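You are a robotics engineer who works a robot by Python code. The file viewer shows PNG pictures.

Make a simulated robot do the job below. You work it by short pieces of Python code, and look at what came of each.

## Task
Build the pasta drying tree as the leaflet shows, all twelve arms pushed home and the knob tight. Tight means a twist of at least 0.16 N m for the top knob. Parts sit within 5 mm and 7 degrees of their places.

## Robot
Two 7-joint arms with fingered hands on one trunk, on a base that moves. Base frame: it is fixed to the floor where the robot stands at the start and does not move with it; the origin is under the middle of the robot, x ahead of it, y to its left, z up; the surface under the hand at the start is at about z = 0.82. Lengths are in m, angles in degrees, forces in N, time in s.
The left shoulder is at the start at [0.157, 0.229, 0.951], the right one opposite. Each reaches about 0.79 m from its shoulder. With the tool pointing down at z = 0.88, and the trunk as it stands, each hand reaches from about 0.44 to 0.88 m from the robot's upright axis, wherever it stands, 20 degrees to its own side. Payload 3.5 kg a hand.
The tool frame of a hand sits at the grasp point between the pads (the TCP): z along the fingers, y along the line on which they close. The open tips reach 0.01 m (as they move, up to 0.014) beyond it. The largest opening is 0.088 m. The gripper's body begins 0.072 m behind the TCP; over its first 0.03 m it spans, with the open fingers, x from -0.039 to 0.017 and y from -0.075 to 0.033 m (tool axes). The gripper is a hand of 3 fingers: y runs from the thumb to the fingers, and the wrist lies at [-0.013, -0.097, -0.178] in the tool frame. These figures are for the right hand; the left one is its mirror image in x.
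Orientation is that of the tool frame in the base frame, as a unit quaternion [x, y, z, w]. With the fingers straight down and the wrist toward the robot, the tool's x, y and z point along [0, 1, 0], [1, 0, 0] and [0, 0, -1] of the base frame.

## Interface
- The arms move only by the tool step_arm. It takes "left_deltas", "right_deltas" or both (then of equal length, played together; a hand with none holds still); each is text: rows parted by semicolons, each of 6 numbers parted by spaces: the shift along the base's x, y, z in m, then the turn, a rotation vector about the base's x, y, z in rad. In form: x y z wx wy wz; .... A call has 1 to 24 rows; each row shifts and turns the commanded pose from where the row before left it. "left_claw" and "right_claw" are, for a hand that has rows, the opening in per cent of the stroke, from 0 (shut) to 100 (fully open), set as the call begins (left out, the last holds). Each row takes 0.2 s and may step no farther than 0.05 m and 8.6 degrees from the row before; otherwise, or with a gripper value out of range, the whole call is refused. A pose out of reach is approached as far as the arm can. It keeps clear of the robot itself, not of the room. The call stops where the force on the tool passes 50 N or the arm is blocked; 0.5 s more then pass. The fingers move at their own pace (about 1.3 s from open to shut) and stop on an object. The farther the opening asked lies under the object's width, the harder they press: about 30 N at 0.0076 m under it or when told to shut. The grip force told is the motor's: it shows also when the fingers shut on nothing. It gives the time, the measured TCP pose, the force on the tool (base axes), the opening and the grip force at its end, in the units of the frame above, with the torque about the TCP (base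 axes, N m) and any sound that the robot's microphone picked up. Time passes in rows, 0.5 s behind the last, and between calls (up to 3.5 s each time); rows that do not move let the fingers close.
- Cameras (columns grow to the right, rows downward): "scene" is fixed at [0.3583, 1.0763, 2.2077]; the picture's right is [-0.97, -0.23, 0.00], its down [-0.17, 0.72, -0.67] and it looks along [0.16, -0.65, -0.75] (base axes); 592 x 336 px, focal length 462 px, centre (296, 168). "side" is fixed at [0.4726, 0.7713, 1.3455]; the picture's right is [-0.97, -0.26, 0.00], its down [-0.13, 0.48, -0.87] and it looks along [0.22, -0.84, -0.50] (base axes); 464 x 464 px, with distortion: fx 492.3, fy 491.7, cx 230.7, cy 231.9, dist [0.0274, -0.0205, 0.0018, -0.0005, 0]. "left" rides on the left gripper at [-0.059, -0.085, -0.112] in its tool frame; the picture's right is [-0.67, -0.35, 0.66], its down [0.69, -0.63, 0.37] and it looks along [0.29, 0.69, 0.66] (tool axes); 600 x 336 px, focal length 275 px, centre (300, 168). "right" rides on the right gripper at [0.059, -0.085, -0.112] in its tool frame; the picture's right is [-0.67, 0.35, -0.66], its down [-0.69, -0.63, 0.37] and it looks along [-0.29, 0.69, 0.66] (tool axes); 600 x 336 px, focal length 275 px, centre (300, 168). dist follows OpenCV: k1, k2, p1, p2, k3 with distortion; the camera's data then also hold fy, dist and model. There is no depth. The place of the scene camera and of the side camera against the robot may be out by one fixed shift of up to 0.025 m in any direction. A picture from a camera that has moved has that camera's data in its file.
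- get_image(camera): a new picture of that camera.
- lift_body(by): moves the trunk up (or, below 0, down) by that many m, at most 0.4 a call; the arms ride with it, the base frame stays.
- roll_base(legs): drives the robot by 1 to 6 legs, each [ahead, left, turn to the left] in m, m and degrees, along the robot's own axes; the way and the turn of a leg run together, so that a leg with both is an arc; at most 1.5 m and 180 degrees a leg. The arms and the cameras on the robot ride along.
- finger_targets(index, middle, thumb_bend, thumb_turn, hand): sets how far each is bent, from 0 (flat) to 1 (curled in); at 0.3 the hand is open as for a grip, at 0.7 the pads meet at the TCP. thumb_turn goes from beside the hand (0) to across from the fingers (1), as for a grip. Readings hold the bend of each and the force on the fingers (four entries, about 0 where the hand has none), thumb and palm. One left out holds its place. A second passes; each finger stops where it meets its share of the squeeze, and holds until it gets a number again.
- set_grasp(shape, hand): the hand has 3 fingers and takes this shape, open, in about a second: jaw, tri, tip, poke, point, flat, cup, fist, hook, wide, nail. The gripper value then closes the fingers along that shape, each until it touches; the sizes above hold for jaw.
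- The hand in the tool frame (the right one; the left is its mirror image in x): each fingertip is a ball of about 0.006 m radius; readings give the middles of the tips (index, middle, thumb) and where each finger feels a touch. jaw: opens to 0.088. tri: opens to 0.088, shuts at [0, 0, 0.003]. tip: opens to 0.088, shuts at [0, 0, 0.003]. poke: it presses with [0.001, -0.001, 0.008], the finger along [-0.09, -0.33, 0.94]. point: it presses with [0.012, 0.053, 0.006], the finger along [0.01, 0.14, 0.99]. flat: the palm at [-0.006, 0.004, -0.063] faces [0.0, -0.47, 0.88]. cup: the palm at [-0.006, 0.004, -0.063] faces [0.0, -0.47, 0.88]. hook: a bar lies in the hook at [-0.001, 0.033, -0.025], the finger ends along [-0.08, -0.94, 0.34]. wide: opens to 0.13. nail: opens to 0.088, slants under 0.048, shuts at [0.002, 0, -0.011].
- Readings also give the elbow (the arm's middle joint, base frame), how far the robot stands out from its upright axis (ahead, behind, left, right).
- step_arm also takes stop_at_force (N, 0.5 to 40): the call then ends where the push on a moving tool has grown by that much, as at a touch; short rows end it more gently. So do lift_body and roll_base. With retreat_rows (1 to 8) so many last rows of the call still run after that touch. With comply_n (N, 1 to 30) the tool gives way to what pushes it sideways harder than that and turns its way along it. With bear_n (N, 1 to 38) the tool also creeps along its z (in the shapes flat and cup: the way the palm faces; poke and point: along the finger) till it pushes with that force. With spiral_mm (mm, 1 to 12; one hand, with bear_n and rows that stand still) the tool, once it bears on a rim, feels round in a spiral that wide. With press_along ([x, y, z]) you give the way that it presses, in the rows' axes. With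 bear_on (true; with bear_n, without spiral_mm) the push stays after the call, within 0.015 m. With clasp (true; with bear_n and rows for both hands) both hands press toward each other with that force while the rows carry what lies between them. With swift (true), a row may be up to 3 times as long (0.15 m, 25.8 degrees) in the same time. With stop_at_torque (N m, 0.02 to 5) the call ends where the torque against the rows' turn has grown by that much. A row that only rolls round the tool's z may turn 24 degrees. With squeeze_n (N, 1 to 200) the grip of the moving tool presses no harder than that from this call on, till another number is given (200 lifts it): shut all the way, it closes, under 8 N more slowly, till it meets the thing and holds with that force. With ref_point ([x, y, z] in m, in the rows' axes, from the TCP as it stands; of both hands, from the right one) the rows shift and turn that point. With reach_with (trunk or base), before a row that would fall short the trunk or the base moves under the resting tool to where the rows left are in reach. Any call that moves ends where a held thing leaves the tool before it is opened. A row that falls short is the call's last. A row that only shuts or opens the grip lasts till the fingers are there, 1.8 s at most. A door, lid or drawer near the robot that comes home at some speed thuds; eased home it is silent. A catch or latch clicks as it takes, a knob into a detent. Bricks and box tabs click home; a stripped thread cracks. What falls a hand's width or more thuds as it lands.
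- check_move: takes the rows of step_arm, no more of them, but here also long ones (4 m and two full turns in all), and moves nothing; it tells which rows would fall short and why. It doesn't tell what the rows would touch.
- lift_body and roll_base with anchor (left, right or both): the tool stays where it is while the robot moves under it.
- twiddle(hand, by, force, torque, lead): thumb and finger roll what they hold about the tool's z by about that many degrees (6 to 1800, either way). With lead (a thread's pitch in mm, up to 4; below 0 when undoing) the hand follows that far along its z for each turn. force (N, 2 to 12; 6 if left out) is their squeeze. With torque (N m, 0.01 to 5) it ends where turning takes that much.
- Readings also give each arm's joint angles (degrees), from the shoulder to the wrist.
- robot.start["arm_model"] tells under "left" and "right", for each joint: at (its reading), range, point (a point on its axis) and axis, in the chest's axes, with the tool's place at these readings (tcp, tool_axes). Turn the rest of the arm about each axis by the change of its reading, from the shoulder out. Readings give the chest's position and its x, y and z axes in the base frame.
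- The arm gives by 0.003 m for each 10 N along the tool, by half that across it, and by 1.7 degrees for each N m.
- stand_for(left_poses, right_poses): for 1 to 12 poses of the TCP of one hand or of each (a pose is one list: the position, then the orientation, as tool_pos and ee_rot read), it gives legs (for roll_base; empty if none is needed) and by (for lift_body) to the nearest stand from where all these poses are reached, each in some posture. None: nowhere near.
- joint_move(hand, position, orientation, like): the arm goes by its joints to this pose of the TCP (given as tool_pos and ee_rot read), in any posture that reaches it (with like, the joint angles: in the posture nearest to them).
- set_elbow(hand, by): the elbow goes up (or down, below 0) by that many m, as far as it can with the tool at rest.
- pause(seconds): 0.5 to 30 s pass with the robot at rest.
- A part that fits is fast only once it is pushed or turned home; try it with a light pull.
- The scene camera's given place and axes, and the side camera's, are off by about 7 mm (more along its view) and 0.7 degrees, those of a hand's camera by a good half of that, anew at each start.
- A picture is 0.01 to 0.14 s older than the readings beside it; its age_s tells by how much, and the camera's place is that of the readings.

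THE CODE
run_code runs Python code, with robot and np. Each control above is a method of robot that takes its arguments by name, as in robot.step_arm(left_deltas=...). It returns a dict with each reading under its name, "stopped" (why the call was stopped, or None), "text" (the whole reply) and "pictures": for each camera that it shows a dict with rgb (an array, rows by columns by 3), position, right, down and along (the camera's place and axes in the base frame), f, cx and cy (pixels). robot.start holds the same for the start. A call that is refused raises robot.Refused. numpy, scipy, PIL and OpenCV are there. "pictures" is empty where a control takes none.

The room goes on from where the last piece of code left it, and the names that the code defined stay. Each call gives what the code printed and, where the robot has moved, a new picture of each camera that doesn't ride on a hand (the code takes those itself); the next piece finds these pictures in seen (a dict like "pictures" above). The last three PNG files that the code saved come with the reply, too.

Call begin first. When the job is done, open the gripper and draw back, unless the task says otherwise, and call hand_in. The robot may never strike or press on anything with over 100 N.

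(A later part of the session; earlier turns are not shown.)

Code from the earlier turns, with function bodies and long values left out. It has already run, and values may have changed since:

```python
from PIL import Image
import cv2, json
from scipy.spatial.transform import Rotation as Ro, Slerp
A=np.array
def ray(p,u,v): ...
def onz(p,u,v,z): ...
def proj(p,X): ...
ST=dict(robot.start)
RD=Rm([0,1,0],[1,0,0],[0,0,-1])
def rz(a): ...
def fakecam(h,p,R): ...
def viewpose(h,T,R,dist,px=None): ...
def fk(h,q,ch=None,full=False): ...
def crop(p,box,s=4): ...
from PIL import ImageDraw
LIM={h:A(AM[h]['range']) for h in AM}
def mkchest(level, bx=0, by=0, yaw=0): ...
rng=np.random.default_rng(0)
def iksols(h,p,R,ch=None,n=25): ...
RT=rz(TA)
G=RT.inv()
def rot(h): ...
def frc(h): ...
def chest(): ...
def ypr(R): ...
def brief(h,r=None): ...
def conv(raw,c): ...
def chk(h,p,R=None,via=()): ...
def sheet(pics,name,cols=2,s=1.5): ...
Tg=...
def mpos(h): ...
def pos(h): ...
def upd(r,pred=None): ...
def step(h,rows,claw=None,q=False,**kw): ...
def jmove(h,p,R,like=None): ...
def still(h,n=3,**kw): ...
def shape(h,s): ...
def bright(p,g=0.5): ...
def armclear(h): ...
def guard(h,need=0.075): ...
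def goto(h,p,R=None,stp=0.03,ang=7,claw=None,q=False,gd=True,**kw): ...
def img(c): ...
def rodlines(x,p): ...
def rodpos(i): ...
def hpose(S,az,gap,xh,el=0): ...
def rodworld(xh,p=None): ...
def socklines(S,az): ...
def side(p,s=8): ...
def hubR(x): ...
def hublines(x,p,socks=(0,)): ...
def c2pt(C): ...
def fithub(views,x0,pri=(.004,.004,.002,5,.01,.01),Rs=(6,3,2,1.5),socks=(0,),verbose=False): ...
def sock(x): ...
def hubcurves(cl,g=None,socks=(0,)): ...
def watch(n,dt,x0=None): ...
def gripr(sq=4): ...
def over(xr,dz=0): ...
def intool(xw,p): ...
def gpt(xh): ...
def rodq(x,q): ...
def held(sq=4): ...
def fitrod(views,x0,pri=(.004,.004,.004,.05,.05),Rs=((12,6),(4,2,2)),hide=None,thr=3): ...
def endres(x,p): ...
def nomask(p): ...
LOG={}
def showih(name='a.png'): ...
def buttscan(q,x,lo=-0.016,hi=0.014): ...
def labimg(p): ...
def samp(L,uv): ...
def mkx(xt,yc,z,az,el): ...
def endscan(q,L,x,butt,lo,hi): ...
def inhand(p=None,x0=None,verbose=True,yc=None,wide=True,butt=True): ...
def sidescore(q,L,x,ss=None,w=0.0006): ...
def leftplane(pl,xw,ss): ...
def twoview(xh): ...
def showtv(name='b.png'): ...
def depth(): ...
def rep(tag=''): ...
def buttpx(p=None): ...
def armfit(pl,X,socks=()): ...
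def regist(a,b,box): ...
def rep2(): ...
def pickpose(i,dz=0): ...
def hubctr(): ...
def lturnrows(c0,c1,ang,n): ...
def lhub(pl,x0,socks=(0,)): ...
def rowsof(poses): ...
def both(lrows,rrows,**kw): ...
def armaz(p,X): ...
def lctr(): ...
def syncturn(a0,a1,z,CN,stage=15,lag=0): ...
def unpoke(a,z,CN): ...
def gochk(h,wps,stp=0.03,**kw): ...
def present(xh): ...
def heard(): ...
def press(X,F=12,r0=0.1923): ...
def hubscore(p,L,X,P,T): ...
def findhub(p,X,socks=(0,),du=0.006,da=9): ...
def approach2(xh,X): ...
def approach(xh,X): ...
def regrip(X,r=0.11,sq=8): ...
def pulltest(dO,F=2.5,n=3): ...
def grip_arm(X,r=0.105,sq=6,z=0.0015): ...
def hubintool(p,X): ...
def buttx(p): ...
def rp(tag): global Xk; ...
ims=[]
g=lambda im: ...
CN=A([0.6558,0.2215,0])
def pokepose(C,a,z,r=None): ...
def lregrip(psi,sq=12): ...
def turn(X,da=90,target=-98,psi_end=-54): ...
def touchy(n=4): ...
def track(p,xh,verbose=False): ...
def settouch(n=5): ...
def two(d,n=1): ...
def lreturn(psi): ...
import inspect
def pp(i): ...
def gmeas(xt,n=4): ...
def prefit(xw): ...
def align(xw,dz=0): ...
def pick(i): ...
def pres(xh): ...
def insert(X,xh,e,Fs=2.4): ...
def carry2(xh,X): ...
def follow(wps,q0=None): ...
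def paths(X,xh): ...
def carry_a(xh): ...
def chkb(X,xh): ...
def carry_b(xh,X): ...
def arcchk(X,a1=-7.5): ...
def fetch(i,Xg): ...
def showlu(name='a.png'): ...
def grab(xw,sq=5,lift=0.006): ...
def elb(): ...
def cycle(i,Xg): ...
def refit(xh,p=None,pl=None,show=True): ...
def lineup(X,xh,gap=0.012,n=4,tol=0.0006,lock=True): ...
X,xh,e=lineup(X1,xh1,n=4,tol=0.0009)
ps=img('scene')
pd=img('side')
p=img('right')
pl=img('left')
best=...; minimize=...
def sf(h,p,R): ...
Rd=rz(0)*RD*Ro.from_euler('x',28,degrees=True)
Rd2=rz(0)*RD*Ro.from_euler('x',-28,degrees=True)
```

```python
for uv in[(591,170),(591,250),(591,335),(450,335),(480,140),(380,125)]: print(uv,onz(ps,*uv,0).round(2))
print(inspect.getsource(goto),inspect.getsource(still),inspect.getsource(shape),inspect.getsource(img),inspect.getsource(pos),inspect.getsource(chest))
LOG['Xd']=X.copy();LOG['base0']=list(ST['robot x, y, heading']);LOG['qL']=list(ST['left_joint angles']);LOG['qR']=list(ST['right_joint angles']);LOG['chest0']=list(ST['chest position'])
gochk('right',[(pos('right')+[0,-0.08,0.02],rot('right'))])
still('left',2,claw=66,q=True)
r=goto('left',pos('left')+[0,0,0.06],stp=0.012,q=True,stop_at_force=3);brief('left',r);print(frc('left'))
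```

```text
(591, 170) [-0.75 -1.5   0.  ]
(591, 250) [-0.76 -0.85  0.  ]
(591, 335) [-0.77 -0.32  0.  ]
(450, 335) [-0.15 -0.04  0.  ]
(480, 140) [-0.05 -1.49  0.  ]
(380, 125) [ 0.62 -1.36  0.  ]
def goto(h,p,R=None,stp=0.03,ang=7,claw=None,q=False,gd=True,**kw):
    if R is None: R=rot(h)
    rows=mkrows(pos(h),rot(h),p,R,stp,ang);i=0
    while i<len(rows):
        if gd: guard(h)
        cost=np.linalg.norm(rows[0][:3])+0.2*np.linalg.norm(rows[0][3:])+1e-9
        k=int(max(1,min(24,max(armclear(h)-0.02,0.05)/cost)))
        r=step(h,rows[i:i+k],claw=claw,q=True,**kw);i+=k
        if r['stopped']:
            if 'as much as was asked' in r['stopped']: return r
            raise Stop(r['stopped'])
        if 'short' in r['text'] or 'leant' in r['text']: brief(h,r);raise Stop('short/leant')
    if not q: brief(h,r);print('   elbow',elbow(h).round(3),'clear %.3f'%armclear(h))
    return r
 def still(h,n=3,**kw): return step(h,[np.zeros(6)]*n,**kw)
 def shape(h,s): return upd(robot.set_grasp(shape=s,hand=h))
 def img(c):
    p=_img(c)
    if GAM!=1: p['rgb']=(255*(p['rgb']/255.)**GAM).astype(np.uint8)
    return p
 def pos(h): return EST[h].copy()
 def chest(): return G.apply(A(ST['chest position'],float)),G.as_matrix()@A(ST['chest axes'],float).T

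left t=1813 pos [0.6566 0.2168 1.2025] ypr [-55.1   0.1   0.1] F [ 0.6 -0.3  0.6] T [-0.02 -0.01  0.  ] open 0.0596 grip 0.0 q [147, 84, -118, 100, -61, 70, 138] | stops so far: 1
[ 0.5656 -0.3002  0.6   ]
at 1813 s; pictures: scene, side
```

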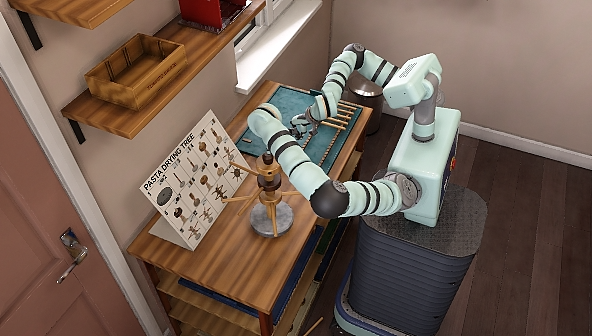

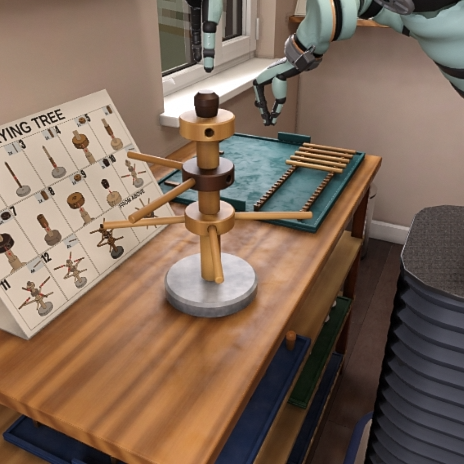

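```python
def base():
    x,y,h=ST['robot x, y, heading'];return np.r_[G.apply([x,y,0])[:2],h+10.7]
def roll(legs,**kw):
    r=robot.roll_base(legs=legs,**kw);upd(r,{'left':None,'right':None});print('base',base().round(3),r['stopped'] or '',heard());return r
def lift(by,**kw):
    r=robot.lift_body(by=by,**kw);upd(r,{'left':None,'right':None});print('trunk',ST['trunk travel left (down, up)'],chest()[0].round(3),r['stopped'] or '',heard());return r
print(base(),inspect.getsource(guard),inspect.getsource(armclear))
roll([[-0.55,0,0]]);print(pos('left'),pos('right'))
pl=img('left');p=img('right');sheet([bright(pl,0.7),bright(p,0.7)],'a.png',cols=1,s=1.6)
```

```text
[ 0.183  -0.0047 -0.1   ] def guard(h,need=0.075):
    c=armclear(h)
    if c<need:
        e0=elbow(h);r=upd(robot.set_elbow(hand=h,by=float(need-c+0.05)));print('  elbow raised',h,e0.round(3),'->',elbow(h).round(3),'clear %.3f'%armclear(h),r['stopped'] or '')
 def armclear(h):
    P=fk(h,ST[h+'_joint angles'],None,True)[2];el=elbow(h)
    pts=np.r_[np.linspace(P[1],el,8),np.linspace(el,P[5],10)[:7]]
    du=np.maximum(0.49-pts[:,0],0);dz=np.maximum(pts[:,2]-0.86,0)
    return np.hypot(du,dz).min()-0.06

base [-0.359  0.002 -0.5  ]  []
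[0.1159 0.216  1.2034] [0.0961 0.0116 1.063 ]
at 1820 s; pictures: scene, side, a.png
```

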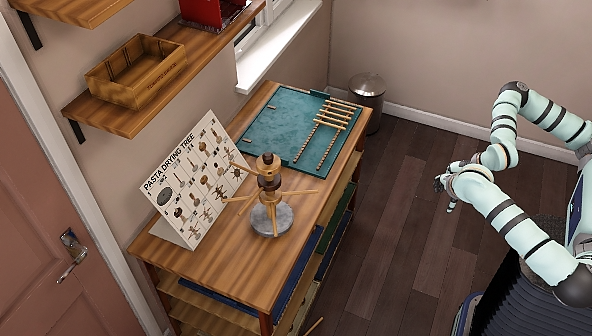

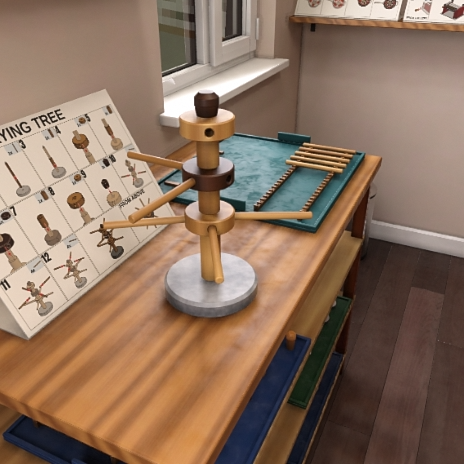

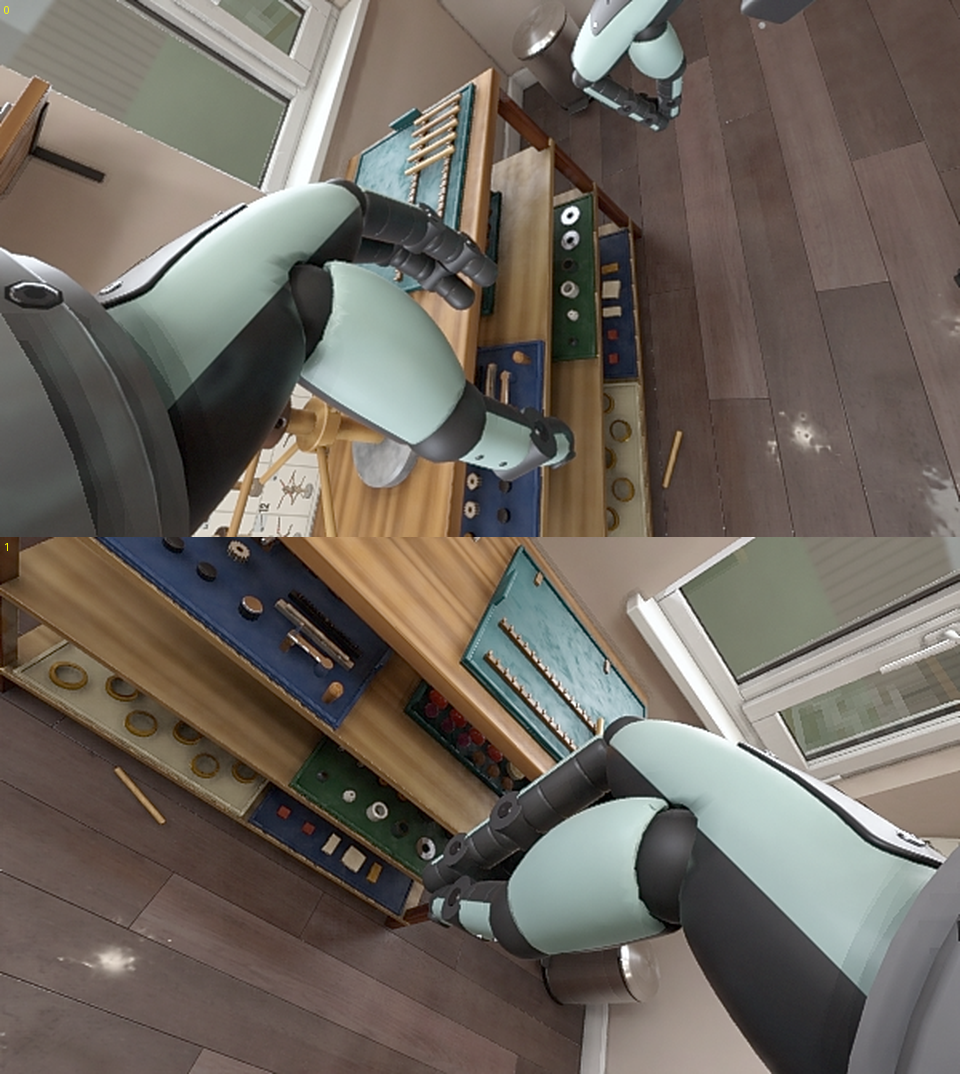

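```python
r=lift(-0.218);print(r['text'][:600]);print(pos('left'),pos('right'),chest())
P=fk('left',ST['left_joint angles'],None,True)[2];print(P.round(3)-np.r_[base()[:2],0])
for nm,p_,pts in(('L',pl,[(425,271),(417,305)]),('R',p,[(102,179),(73,145)])): print(nm,[onz(p_,*a,0.006).round(3) for a in pts])
```

```text
trunk [-0.003, 0.451] [-0.232 -0.     0.887]  []
clock: 1825.3
left_tool_pos: [0.1536, 0.1909, 0.987]
left_ee_rot: [0.978, 0.208, 0.002, -0.001]
left_wrist_force: [-0.1, 0.1, 0.1]
left_wrist_torque: [0.03, 0.03, 0.05]
left_opening: 0.0597
left_grasp_force: 0.1
left_shape: tri
left_bend: [0.44, 0.44, 0.42, 1.0]
left_finger forces: [0.1, 0.0, 0.0, 0.0, 0.1, 0.1]
left_fingertips: [[-0.0063, 0.0351, 0.0038], [0.0066, 0.0349, 0.0046], [0.001, -0.0362, 0.0027]]
left_joint angles: [135.5, 98.8, -52.8, 113.4, -86.2, 104.5, 152.3]
left_elbow: [0.0279, 0.4958, 0.9951]
right_tool_pos: [0.1087, -0.0093, 0.8132]
right_ee_rot: [0.819, 0.572, -0.045, -0.01
[0.1155 0.2161 0.987 ] [0.1085 0.011  0.8132] (array([-0.2318, -0.    ,  0.8867]), array([[ 0.8588,  0.0102,  0.5123],
       [-0.0094,  1.    , -0.0042],
       [-0.5123, -0.0012,  0.8588]]))
[[0.1588 0.1724 0.868 ]
 [0.1878 0.2294 0.889 ]
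 [0.2148 0.3114 0.914 ]
 [0.2938 0.4924 0.995 ]
 [0.3448 0.4444 1.061 ]
 [0.4218 0.3014 1.168 ]
 [0.4408 0.2744 1.124 ]]
L [array([0.457, 0.129, 0.006]), array([0.503, 0.266, 0.006])]
R [array([0.455, 0.127, 0.006]), array([0.507, 0.268, 0.006])]
at 1826 s; pictures: scene, side
```

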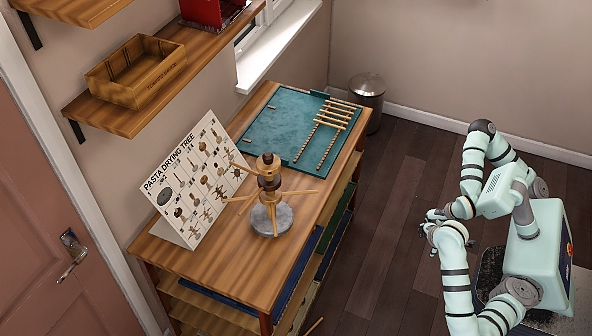

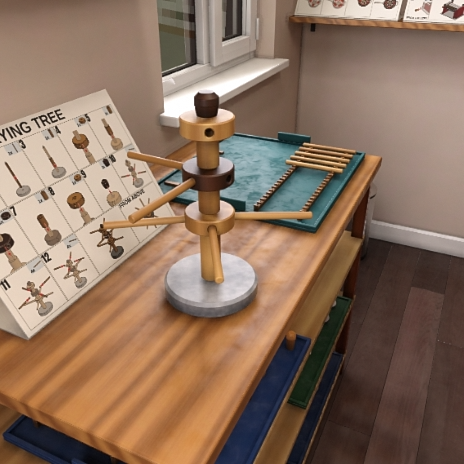

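```python
CH0=chest();B0=base();LOG['chlow']=(CH0[0]-np.r_[B0[:2],0],CH0[1].copy())
CHR=(rz(-B0[2]).apply(CH0[0]-np.r_[B0[:2],0]),rz(-B0[2]).as_matrix()@CH0[1]);print(CHR)
def needL(h,tip,beta,q0=None,qe=8):
    rt=A([0,np.sin(np.radians(beta)),np.cos(np.radians(beta))]);best=None;B=LIM[h].copy()+[5,-5];B[3,0]=qe
    for k in range(6):
        x0=np.r_[A([35,0,-100 if h=='left' else -100,15,0,0,0])+rng.normal(0,25,7)*[0.3,0.3,2,0.2,2,1,1],0.13*100]
        def con(x):
            p_,R_=fk(h,x[:7],CHR);return (p_+R_@(A([0,0,0.003])+rt*x[7]/100)-tip)*100
        r=minimize(lambda x:x[7],x0,method='SLSQP',constraints=dict(type='eq',fun=con),bounds=[*B,(0,30)])
        if r.success and(best is None or r.fun<best.fun): best=r
    p_,R_=fk(h,best.x[:7],CHR);return round(best.fun,1),best.x[:7].round(),p_.round(3),(R_@rt).round(2),R_[:,1].round(2)
for x in(0.30,0.35,0.40,0.45):
    for b in(0,15,28): print(x,b,needL('left',A([x,0.08,0.005]),b))
print('side',needL('left',A([0.2,0.36,0.005]),28))
```

```text
(array([ 0.127 , -0.0005,  0.8867]), array([[ 0.8588,  0.0015,  0.5123],
       [-0.0019,  1.    ,  0.0003],
       [-0.5123, -0.0012,  0.8588]]))
0.3 0 (np.float64(9.7), array([ 43.,  -1., -98.,  11., -40.,  15.,  -1.]), array([0.258, 0.08 , 0.095]), array([ 0.42, -0.  , -0.91]), array([-0.7 , -0.64, -0.33]))
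0.3 15 (np.float64(9.0), array([ 42.,  -1., -85.,  11., -12.,   9., -10.]), array([0.276, 0.084, 0.095]), array([ 0.25, -0.05, -0.97]), array([-0.31, -0.9 , -0.3 ]))
0.3 28 (np.float64(8.9), array([ 43.,  -1., -92.,  11.,  20.,   4., -30.]), array([0.283, 0.096, 0.093]), array([ 0.19, -0.19, -0.96]), array([-0.24, -0.9 , -0.35]))
0.35 0 (np.float64(10.6), array([  47.,   -0., -104.,   11.,   -7.,   15.,  -10.]), array([0.305, 0.073, 0.104]), array([ 0.41,  0.06, -0.91]), array([-0.5 , -0.82, -0.28]))
0.35 15 (np.float64(9.9), array([  47.,   -0., -103.,   11.,  -10.,    9.,  -10.]), array([0.316, 0.088, 0.101]), array([ 0.33, -0.09, -0.94]), array([-0.51, -0.77, -0.38]))
0.35 28 (np.float64(9.7), array([  47.,   -0., -106.,   11.,  -26.,    4.,   -1.]), array([0.327, 0.1  , 0.1  ]), array([ 0.22, -0.21, -0.95]), array([-0.61, -0.62, -0.5 ]))
0.4 0 (np.float64(11.8), array([ 46.,   0., -62.,  11., -48.,  17.,   1.]), array([0.352, 0.068, 0.115]), array([ 0.4 ,  0.1 , -0.91]), array([-0.3 , -0.92, -0.23]))
0.4 15 (np.float64(11.0), array([ 50.,   1., -97.,  11., -42.,  10.,   3.]), array([0.355, 0.093, 0.108]), array([ 0.39, -0.12, -0.91]), array([-0.63, -0.62, -0.47]))
0.4 28 (np.float64(10.9), array([  49.,    1.,  -87.,   11., -121.,   12.,   16.]), array([0.372, 0.104, 0.11 ]), array([ 0.24, -0.21, -0.95]), array([-0.68,  0.18, -0.71]))
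0.45 0 (np.float64(13.2), array([ 51.,   2., -84.,  11., -11.,  16.,  -9.]), array([0.393, 0.066, 0.127]), array([ 0.42,  0.1 , -0.9 ]), array([-0.23, -0.95, -0.22]))
0.45 15 (np.float64(12.4), array([ 51.,   2., -81.,  11.,  -9.,  10.,  -9.]), array([0.402, 0.085, 0.123]), array([ 0.38, -0.05, -0.92]), array([-0.17, -0.94, -0.3 ]))
0.45 28 (np.float64(12.2), array([ 51.,   2., -77.,  11., -76.,   7.,  22.]), array([0.409, 0.104, 0.12 ]), array([ 0.32, -0.2 , -0.92]), array([-0.53, -0.64, -0.55]))
side (np.float64(7.3), array([ 32.,  16., -87.,  11., -91.,   8.,  20.]), array([0.195, 0.352, 0.08 ]), array([ 0.05,  0.1 , -0.99]), array([-0.82, -0.21, -0.54]))
at 1826 s; pictures: none, as the robot has not moved
```

```python
WR=A([-0.013,-0.097,-0.178])
def r2w(p):
    b=base();return rz(b[2]).apply(p)+np.r_[b[:2],0]
def hang(h,x,roll_,tipt=A([0,0.018,0.127]),y=0.08,z=0.005,aim=None):
    """robot-frame pose: wrist->tip line along shoulder->tip line; roll_=yaw of tool y (left hand's sense; mirrored for right)"""
    s=1 if h=='left' else -1;tip=A([x,s*y,z]);sh=A(aim if aim is not None else [0.185,0.24,0.887])*[1,s,1];d=tip-sh;d/=np.linalg.norm(d)
    w=tipt-WR*[-s,1,1];w/=np.linalg.norm(w);yy=rz(s*roll_).apply([1,0,0])
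    R_=Ro.align_vectors([d,yy],[w,[0,1,0]],weights=[np.inf,1])[0];return tip-R_.apply(tipt),R_
def w_(pR): return r2w(pR[0]),rz(base()[2])*pR[1]
for roll_ in(0,-45,-90,90,45,180):
    out=[]
    for x in(0.32,0.36,0.40,0.43):
        t_=chk('left',*w_(hang('left',x,roll_)));out.append('OK' if 'every row' in t_ else 'post' if 'another posture' in t_ else 'no')
    print(roll_,out,t_[-260:])
```

```text
0 ['post', 'post', 'post', 'post'] eft hand would fall short: row 2, 3, 4, 5, 6 (row 2: joint 4, 7 at its end (1 is at the shoulder); short by 0.061 m and 4.0 degrees; another posture of the arm reaches the last pose; with reach_with the robot looks for a place from which the rows are in reach)
-45 ['post', 'post', 'post', 'post'] left hand would fall short: row 2, 3, 4, 5, 6 (row 2: joint 4 at its end (1 is at the shoulder); short by 0.049 m and 1.0 degrees; another posture of the arm reaches the last pose; with reach_with the robot looks for a place from which the rows are in reach)
-90 ['no', 'no', 'post', 'post'] left hand would fall short: row 2, 3, 4, 5, 6 (row 2: joint 4 at its end (1 is at the shoulder); short by 0.037 m and 2.0 degrees; another posture of the arm reaches the last pose; with reach_with the robot looks for a place from which the rows are in reach)
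90 ['post', 'post', 'post', 'post'] ft hand would fall short: row 2, 3, 4, 5, 6 (row 2: joint 4, 7 at its end (1 is at the shoulder); short by 0.096 m and 15.0 degrees; another posture of the arm reaches the last pose; with reach_with the robot looks for a place from which the rows are in reach)
45 ['post', 'post', 'post', 'post'] eft hand would fall short: row 2, 3, 4, 5, 6 (row 2: joint 4, 7 at its end (1 is at the shoulder); short by 0.074 m and 8.0 degrees; another posture of the arm reaches the last pose; with reach_with the robot looks for a place from which the rows are in reach)
180 ['no', 'post', 'post', 'OK'] every row is in reach
at 1835 s; pictures: scene, side
```

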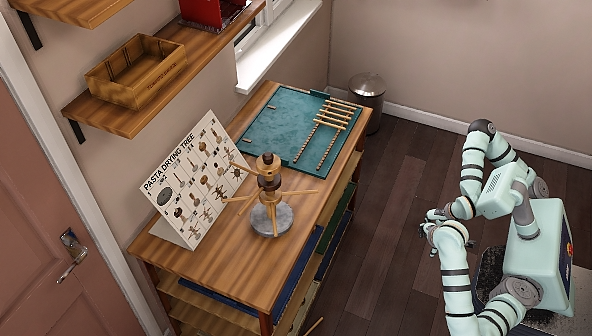

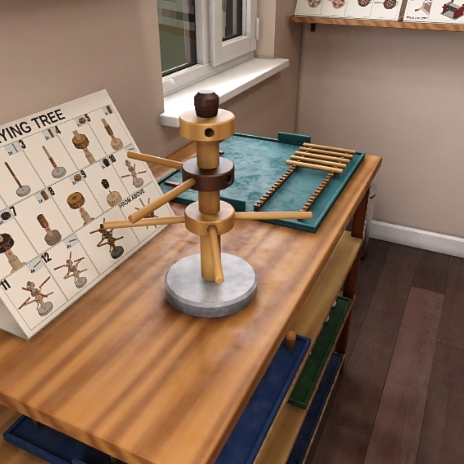

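```python
lift(0.22)
def ft(h,**kw):
    r=upd(robot.finger_targets(hand=h,**kw));return r
def fr(h): print('  bend',ST[h+'_bend'],'tips',(A(ST[h+'_fingertips'])*1000).round(1).tolist(),'F',ST[h+'_finger forces'])
ft('left',index=0.3,middle=0.3,thumb_bend=0.3);fr('left')
for t in(0.6,0.7,0.8,0.9,1.0): ft('left',thumb_bend=t);fr('left')
ft('left',thumb_bend=0.3)
for b in(0.1,0.2,0.4,0.5,0.6,0.7,0.8): ft('left',index=b,middle=b);fr('left')
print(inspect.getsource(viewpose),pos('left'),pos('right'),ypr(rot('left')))
```

```text
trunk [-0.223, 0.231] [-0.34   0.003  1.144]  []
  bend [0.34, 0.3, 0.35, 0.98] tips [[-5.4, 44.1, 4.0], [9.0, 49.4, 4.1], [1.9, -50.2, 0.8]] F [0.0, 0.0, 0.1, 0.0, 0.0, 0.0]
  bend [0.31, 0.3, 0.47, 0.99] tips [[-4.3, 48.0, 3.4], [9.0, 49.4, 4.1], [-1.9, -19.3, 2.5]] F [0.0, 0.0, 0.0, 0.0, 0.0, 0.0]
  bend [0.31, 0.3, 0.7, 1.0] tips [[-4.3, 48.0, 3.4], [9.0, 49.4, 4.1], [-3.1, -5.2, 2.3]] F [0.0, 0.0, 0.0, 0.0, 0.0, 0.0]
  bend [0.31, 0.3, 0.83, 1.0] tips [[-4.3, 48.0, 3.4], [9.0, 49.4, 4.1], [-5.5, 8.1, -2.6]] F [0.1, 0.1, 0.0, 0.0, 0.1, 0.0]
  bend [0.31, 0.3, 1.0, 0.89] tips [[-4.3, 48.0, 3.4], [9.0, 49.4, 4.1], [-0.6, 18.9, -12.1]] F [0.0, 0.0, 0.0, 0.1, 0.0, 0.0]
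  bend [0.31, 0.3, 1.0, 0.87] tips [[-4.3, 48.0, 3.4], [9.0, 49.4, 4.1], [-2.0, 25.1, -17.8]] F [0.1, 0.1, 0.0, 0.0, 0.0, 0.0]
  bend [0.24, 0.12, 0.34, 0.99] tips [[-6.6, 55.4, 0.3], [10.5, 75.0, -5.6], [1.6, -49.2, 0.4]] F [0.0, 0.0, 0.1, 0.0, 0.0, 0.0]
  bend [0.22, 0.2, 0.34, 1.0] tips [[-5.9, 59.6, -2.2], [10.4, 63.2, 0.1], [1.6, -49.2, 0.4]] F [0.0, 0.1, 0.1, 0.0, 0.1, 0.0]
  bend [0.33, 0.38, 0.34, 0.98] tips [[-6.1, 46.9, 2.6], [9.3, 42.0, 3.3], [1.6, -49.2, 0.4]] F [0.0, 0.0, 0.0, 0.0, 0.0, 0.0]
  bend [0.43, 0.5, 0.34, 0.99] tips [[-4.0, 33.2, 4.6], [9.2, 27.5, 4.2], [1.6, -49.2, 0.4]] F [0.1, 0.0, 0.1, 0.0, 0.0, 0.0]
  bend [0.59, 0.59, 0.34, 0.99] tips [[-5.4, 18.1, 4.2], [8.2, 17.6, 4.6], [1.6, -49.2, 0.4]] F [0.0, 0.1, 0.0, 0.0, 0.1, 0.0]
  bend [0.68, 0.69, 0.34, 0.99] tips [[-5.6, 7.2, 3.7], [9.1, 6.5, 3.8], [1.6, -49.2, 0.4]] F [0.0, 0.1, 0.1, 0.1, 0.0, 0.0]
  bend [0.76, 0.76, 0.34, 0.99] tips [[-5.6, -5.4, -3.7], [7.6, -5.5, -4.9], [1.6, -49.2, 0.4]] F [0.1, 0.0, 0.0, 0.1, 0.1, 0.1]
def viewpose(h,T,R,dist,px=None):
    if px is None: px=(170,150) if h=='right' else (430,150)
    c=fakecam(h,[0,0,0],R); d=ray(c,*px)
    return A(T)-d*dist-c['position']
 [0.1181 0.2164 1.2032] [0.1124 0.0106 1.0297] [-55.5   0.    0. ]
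at 1861 s; pictures: scene, side
```

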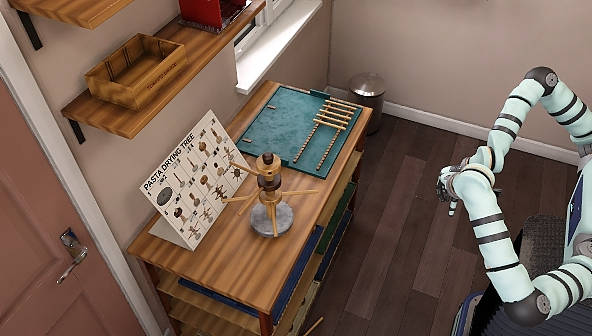

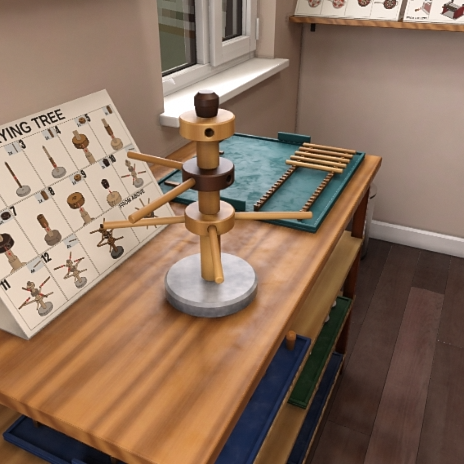

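```python
def chest_at(b,lv=0.22):
    c,M=mkchest(lv);Rz=rz(b[2]).as_matrix();return Rz@c+np.r_[b[:2],0],Rz@M
def Rh_(h,az,roll_=0):
    """hand horizontal, tool z pointing at the tree along an arm of azimuth az; roll 0: y away from robot, +: y turns downward"""
    z=-rz(az).apply([1,0,0]);y0=np.cross([0,0,1],z)*(1 if h=='left' else -1);y=np.cos(np.radians(roll_))*y0-np.sin(np.radians(roll_))*A([0,0,1.])
    return Ro.from_matrix(np.stack([np.cross(y,z),y,z],1))
def sols(h,p,R,ch,n=30,top=5):
    last=[]
    for m,q,el in iksols(h,p,R,ch,n):
        if any(np.abs(q-l).max()<20 for l in last): continue
        last.append(q);print('  ',round(m),q.round(),el.round(2))
        if len(last)>=top:break
    return last
BW=A([0.15,0.25,0]);ch=chest_at(BW)
for roll_ in(0,45,90):
    R_=Rh_('left',82,roll_);P=np.r_[CN[:2],1.034]+rz(82).apply([0.15,0,0])-R_.apply([0,0.02,0]);print(roll_,P.round(3),R_.as_matrix().T.round(2).tolist());sols('left',P,R_,ch)
R_=Rh_('right',-98,0);P=np.r_[CN[:2],1.034]+rz(-98).apply([0.15,0,0])-R_.apply([0,0.02,0]);print('right',P.round(3));sols('right',P,R_,ch)
print(ST['left_joint angles'],ST['right_joint angles'])
```

```text
0 [0.657 0.373 1.034] [[-0.0, -0.0, -1.0], [0.99, -0.14, -0.0], [-0.14, -0.99, 0.0]]
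   37 [ 28.  44. -12. 107. 120. -43.  47.] [0.34 0.68 0.94]
   35 [  75.   77.  -88.  109. -112.  -34.  -59.] [0.4  0.74 1.15]
   35 [ 51.  72. -56. 108.  17.  21. 137.] [0.37 0.74 1.08]
   32 [ 29.   9.  16. 107. 106. -87.  65.] [0.34 0.53 0.87]
   22 [ 34.  58. -27. 107. 142. -27.  26.] [0.35 0.72 1.  ]
45 [0.663 0.372 1.048] [[-0.7, 0.1, -0.71], [0.7, -0.1, -0.71], [-0.14, -0.99, 0.0]]
   39 [ 39.  42.  -7. 105. 114. -83. 119.] [0.39 0.67 0.96]
   38 [  38.   35.   -0.  106. -123.   93. -113.] [0.39 0.64 0.94]
   38 [  40.   18.   13.  106.  112. -117.  130.] [0.4  0.56 0.91]
   38 [ 45.  61. -27. 106. 123. -57. 106.] [0.38 0.72 1.04]
   37 [  71.   78.  -67.  107.  -46.   33. -120.] [0.39 0.74 1.15]
90 [0.677 0.37  1.054] [[-0.99, 0.14, -0.0], [0.0, 0.0, -1.0], [-0.14, -0.99, 0.0]]
   58 [ 67.  59. -42.  86. -82.  91. -90.] [0.44 0.69 1.1 ]
   20 [ 118.   63. -127.   86.  -14.   68. -123.] [0.45 0.65 1.28]
   20 [  55.   29.    1.   85. -144.  139. -106.] [0.46 0.59 0.99]
   16 [ 62.  54. -32.  85. 148. -99. 151.] [0.45 0.68 1.07]
   8 [ 125.   59. -139.   86. -144.  -69.   86.] [0.45 0.62 1.3 ]
right [0.615 0.076 1.034]
   20 [ 12.  23.  11. 124.  94. -60.  69.] [ 0.26 -0.11  0.86]
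   19 [ 15.  70. -20. 125. 122.  -2.  35.] [ 0.27 -0.26  1.03]
   19 [ 16.  71. -21. 125.  13.   1. 143.] [ 0.27 -0.27  1.04]
   19 [  17.   72.  -22.  125. -129.   -2.  -73.] [ 0.27 -0.27  1.04]
   18 [ 33.  86. -47. 126.  86.  21.  68.] [ 0.3  -0.28  1.11]
[93.7, 80.4, -45.2, 100.1, -96.0, 98.2, 144.9] [136.2, 32.6, -109.2, 104.4, 113.5, -78.0, 126.4]
at 1861 s; pictures: none, as the robot has not moved
```

```python
gochk('left',[(A([0.14,0.25,1.12]),rz(0)*RD)])
Tg=pos('left')+[0,0,0.02];CT=np.stack([[-0.67,0.35,-0.66],[-0.69,-0.63,0.37],[-0.29,0.69,0.66]],1)
best=[]
for ro in range(0,360,30):
    al=A([0,1,0.]);dn=Ro.from_rotvec(al*np.radians(ro)).apply([0,0,-1.]);W=np.stack([np.cross(dn,al),dn,al],1);R0=Ro.from_matrix(W@np.linalg.inv(CT))
    c=fakecam('right',[0,0,0],R0);R_=Ro.align_vectors([al],[ray(c,150,150)])[0]*R0;P=viewpose('right',Tg,R_,0.24,(150,150))
    t_=chk('right',P,R_);print(ro,P.round(2),R_.apply([0,0,1]).round(2),t_[:90]);best.append((ro,P,R_))
```

```text
left hand would fall short: row 3 (row 3: joint 5, 7 at its end (1 is at the shoulder); short by 0.01 m and 6.0 degrees; another posture of the arm reaches the last pose; with reach_with the robot looks for a place from which the rows are in reach)
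Traceback (most recent call last):
  File "code228", line 1, in <module>
    gochk('left',[(A([0.14,0.25,1.12]),rz(0)*RD)])
    ~~~~~^^^^^^^^^^^^^^^^^^^^^^^^^^^^^^^^^^^^^^^^^
  File "code164", line 3, in gochk
    if 'every row' not in t_: print(t_);raise Stop('reach')
                                        ^^^^^^^^^^^^^^^^^^^
Stop: reach
at 1863 s; pictures: scene, side
```

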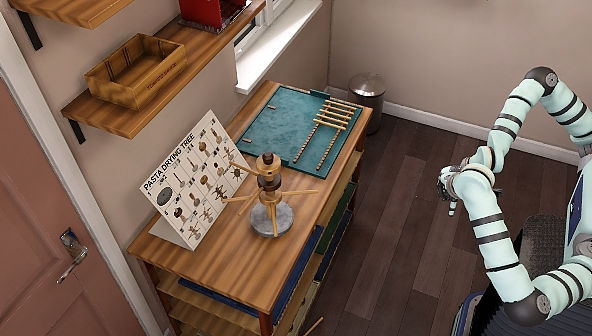

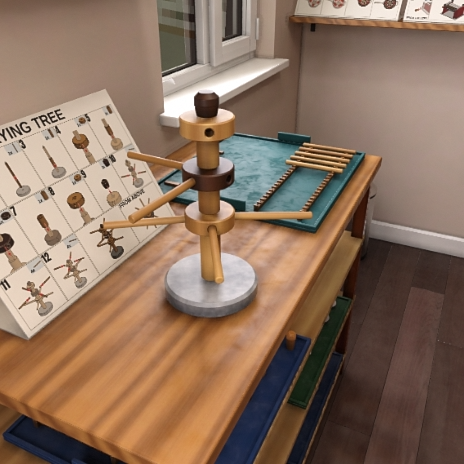

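```python
gochk('right',[(A([0.13,-0.05,1.22]),rot('right'))])
c=fakecam('right',pos('right'),rot('right'));d=ray(c,130,130);d/=np.linalg.norm(d);Tg=c['position']+d*0.32;print(d,Tg)
z=np.cross([1,0,0],d);z*=-np.sign(z[1]);z/=np.linalg.norm(z);R_=Ro.from_matrix(np.stack([d,np.cross(z,d),z],1));P=Tg-R_.apply([0,0.01,-0.02]);print(P,R_.as_matrix().T.round(2))
S=sols('left',P,R_,None)
```

```text
[ 0.428   0.0627 -0.9016] [0.2075 0.0436 1.0442]
[0.1985 0.0239 1.0386] [[ 0.43  0.06 -0.9 ]
 [ 0.9  -0.03  0.43]
 [ 0.   -1.   -0.07]]
   46 [ 48.  45. -44.  98.  14.  11. 108.] [-0.09  0.41  0.99]
   46 [ 51.  48. -49.  98.  37.  13.  87.] [-0.08  0.41  1.  ]
   46 [  59.   53.  -61.   98. -107.  -21. -105.] [-0.07  0.42  1.04]
   46 [  74.   57.  -83.   98.  -85.  -37. -109.] [-0.04  0.42  1.1 ]
   30 [ 45.  42. -38.  97. -24.  11. 142.] [-0.1   0.4   0.97]
at 1868 s; pictures: scene, side
```

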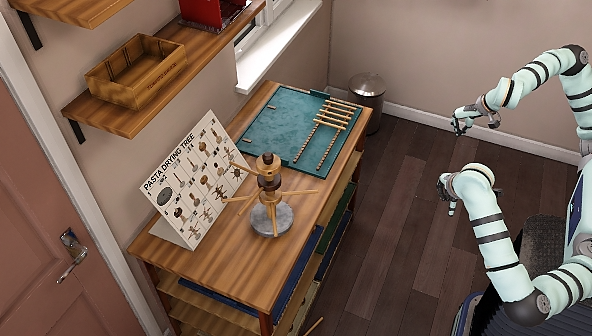

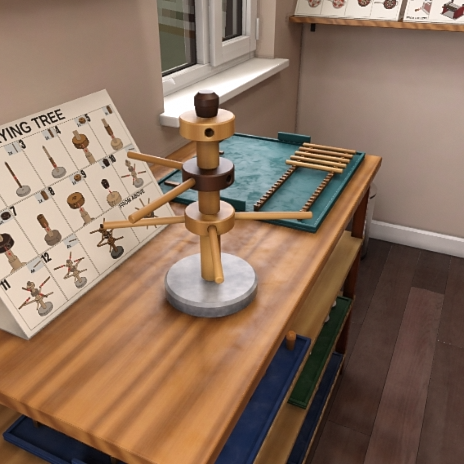

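```python
P=P+[-0.02,0.02,0.03];jmove('left',P,R_,like=[74,57,-83,98,-85,-37,-109])
import cv2
def yzview(p,h='left',x=0.0,s=5000):
    ys=np.arange(-0.07,0.08,1/s);zs=np.arange(-0.11,0.03,1/s);Y,Z=np.meshgrid(ys,zs);W=mpos(h)+rot(h).apply(np.c_[np.full(Y.size,x),Y.ravel(),Z.ravel()]);q=proj(p,W).astype(np.float32)
    im=Image.fromarray(cv2.remap(bright(p,0.6)['rgb'],q[:,0].reshape(Y.shape),q[:,1].reshape(Y.shape),cv2.INTER_CUBIC));d=ImageDraw.Draw(im)
    for a in np.arange(-0.06,0.08,0.02): d.line([(a+0.07)*s,0,(a+0.07)*s,im.height],fill=(255,0,0) if abs(a)<1e-6 else (120,120,255));d.text(((a+0.07)*s+2,12),'%d'%round(a*1000),fill='yellow')
    for a in np.arange(-0.1,0.03,0.02): d.line([0,(a+0.11)*s,im.width,(a+0.11)*s],fill=(255,0,0) if abs(a)<1e-6 else (120,120,255));d.text((2,(a+0.11)*s+2),'%d'%round(a*1000),fill='yellow')
    for t in ST[h+'_fingertips']: d.ellipse([(t[1]+0.07-0.006)*s,(t[2]+0.11-0.006)*s,(t[1]+0.076)*s,(t[2]+0.116)*s],outline='lime')
    return im
ims=[]
for b,t in[(0.3,0.3),(0.3,1.0),(0.42,0.85),(0.52,0.78),(0.65,0.65)]:
    ft('left',index=b,middle=b,thumb_bend=t);still('left',3,q=True);fr('left');ims.append(yzview(img('right'),s=4000))
still('left',3,claw=0,squeeze_n=5,q=True);fr('left');ims.append(yzview(img('right'),s=4000))
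sheet(ims,'a.png',cols=3,s=1)
```

```text
Traceback (most recent call last):
  File "code230", line 1, in <module>
    P=P+[-0.02,0.02,0.03];jmove('left',P,R_,like=[74,57,-83,98,-85,-37,-109])
                          ~~~~~^^^^^^^^^^^^^^^^^^^^^^^^^^^^^^^^^^^^^^^^^^^^^^
  File "code25", line 30, in jmove
    r=upd(robot.joint_move(hand=h,position=list(map(float,RT.apply(p))),orientation=list(map(float,(RT*R).as_quat())),**kw),{h:A(p,float)});brief(h,r);return r
          ~~~~~~~~~~~~~~~~^^^^^^^^^^^^^^^^^^^^^^^^^^^^^^^^^^^^^^^^^^^^^^^^^^^^^^^^^^^^^^^^^^^^^^^^^^^^^^^^^^^^^^^^^^^^^^^^^
Refused: it found no way there; nothing moved
at 1870 s; pictures: scene, side
```

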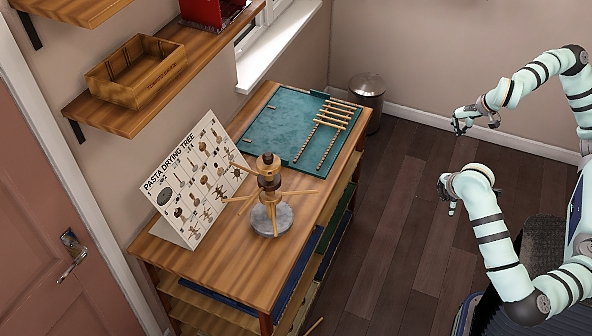

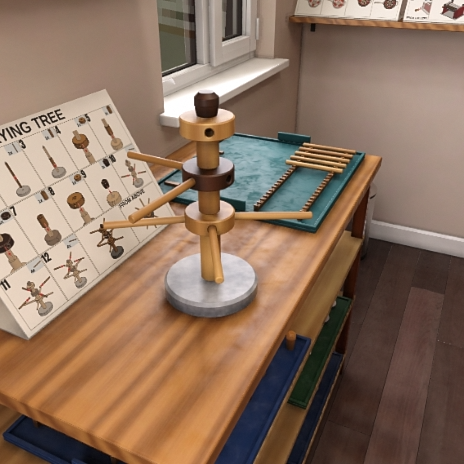

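```python
t_=chk('left',P,R_);print(t_)
if 'every row' in t_: goto('left',P,R_)
else: jmove('left',P,R_,like=[48,45,-44,98,14,11,108])
import cv2
def yzview(p,h='left',x=0.0,s=5000):
    ys=np.arange(-0.07,0.08,1/s);zs=np.arange(-0.11,0.03,1/s);Y,Z=np.meshgrid(ys,zs);W=mpos(h)+rot(h).apply(np.c_[np.full(Y.size,x),Y.ravel(),Z.ravel()]);q=proj(p,W).astype(np.float32)
    im=Image.fromarray(cv2.remap(bright(p,0.6)['rgb'],q[:,0].reshape(Y.shape),q[:,1].reshape(Y.shape),cv2.INTER_CUBIC));d=ImageDraw.Draw(im)
    for a in np.arange(-0.06,0.08,0.02): d.line([(a+0.07)*s,0,(a+0.07)*s,im.height],fill=(255,0,0) if abs(a)<1e-6 else (120,120,255));d.text(((a+0.07)*s+2,12),'%d'%round(a*1000),fill='yellow')
    for a in np.arange(-0.1,0.03,0.02): d.line([0,(a+0.11)*s,im.width,(a+0.11)*s],fill=(255,0,0) if abs(a)<1e-6 else (120,120,255));d.text((2,(a+0.11)*s+2),'%d'%round(a*1000),fill='yellow')
    for t in ST[h+'_fingertips']: d.ellipse([(t[1]+0.07-0.006)*s,(t[2]+0.11-0.006)*s,(t[1]+0.076)*s,(t[2]+0.116)*s],outline='lime')
    return im
ims=[]
for b,t in[(0.3,0.3),(0.3,1.0),(0.42,0.85),(0.52,0.78),(0.65,0.65)]:
    ft('left',index=b,middle=b,thumb_bend=t);still('left',3,q=True);fr('left');ims.append(yzview(img('right'),s=4000))
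still('left',3,claw=0,squeeze_n=5,q=True);fr('left');ims.append(yzview(img('right'),s=4000))
sheet(ims,'a.png',cols=3,s=1)
```

```text
every row is in reach
left t=1876 pos [0.178  0.0437 1.0681] ypr [ -1.8 -24.9 -85.4] F [ 0.1 -0.2  0.4] T [-0.03 -0.01 -0.01] open 0.0274 grip 0.2 q [43, 49, -36, 106, -24, 6, 150] | stops so far: 1
   elbow [-0.108  0.425  0.992] clear 0.432
  bend [0.42, 0.31, 0.34, 0.99] tips [[-5.3, 35.9, 4.0], [9.0, 49.1, 2.8], [2.2, -49.6, 1.4]] F [0.1, 0.0, 0.0, 0.1, 0.1, 0.1]
  bend [0.31, 0.3, 1.0, 0.86] tips [[-4.8, 47.2, 3.4], [9.1, 49.7, 3.2], [-3.8, 27.0, -22.7]] F [0.1, 0.0, 0.0, 0.0, 0.0, 0.1]
  bend [0.41, 0.42, 0.86, 1.0] tips [[-4.9, 37.7, 3.2], [9.1, 37.2, 3.0], [-6.4, 15.9, -8.3]] F [0.0, 0.1, 0.0, 0.0, 0.0, 0.1]
  bend [0.52, 0.52, 0.79, 1.0] tips [[-4.3, 26.3, 3.7], [9.3, 26.0, 3.2], [-5.2, 6.2, -4.0]] F [0.0, 0.0, 0.1, 0.1, 0.1, 0.1]
  bend [0.65, 0.65, 0.62, 1.0] tips [[-4.7, 11.3, 3.0], [10.5, 10.9, 3.7], [-2.9, -13.5, 1.6]] F [0.0, 0.0, 0.0, 0.0, 0.1, 0.0]
  bend [0.7, 0.71, 0.7, 1.0] tips [[-6.8, 1.4, 2.3], [6.4, 2.4, 3.6], [0.5, -4.1, 1.9]] F [0.0, 0.0, 0.0, 0.0, 0.0, 0.0]
at 1894 s; pictures: scene, side, a.png
```

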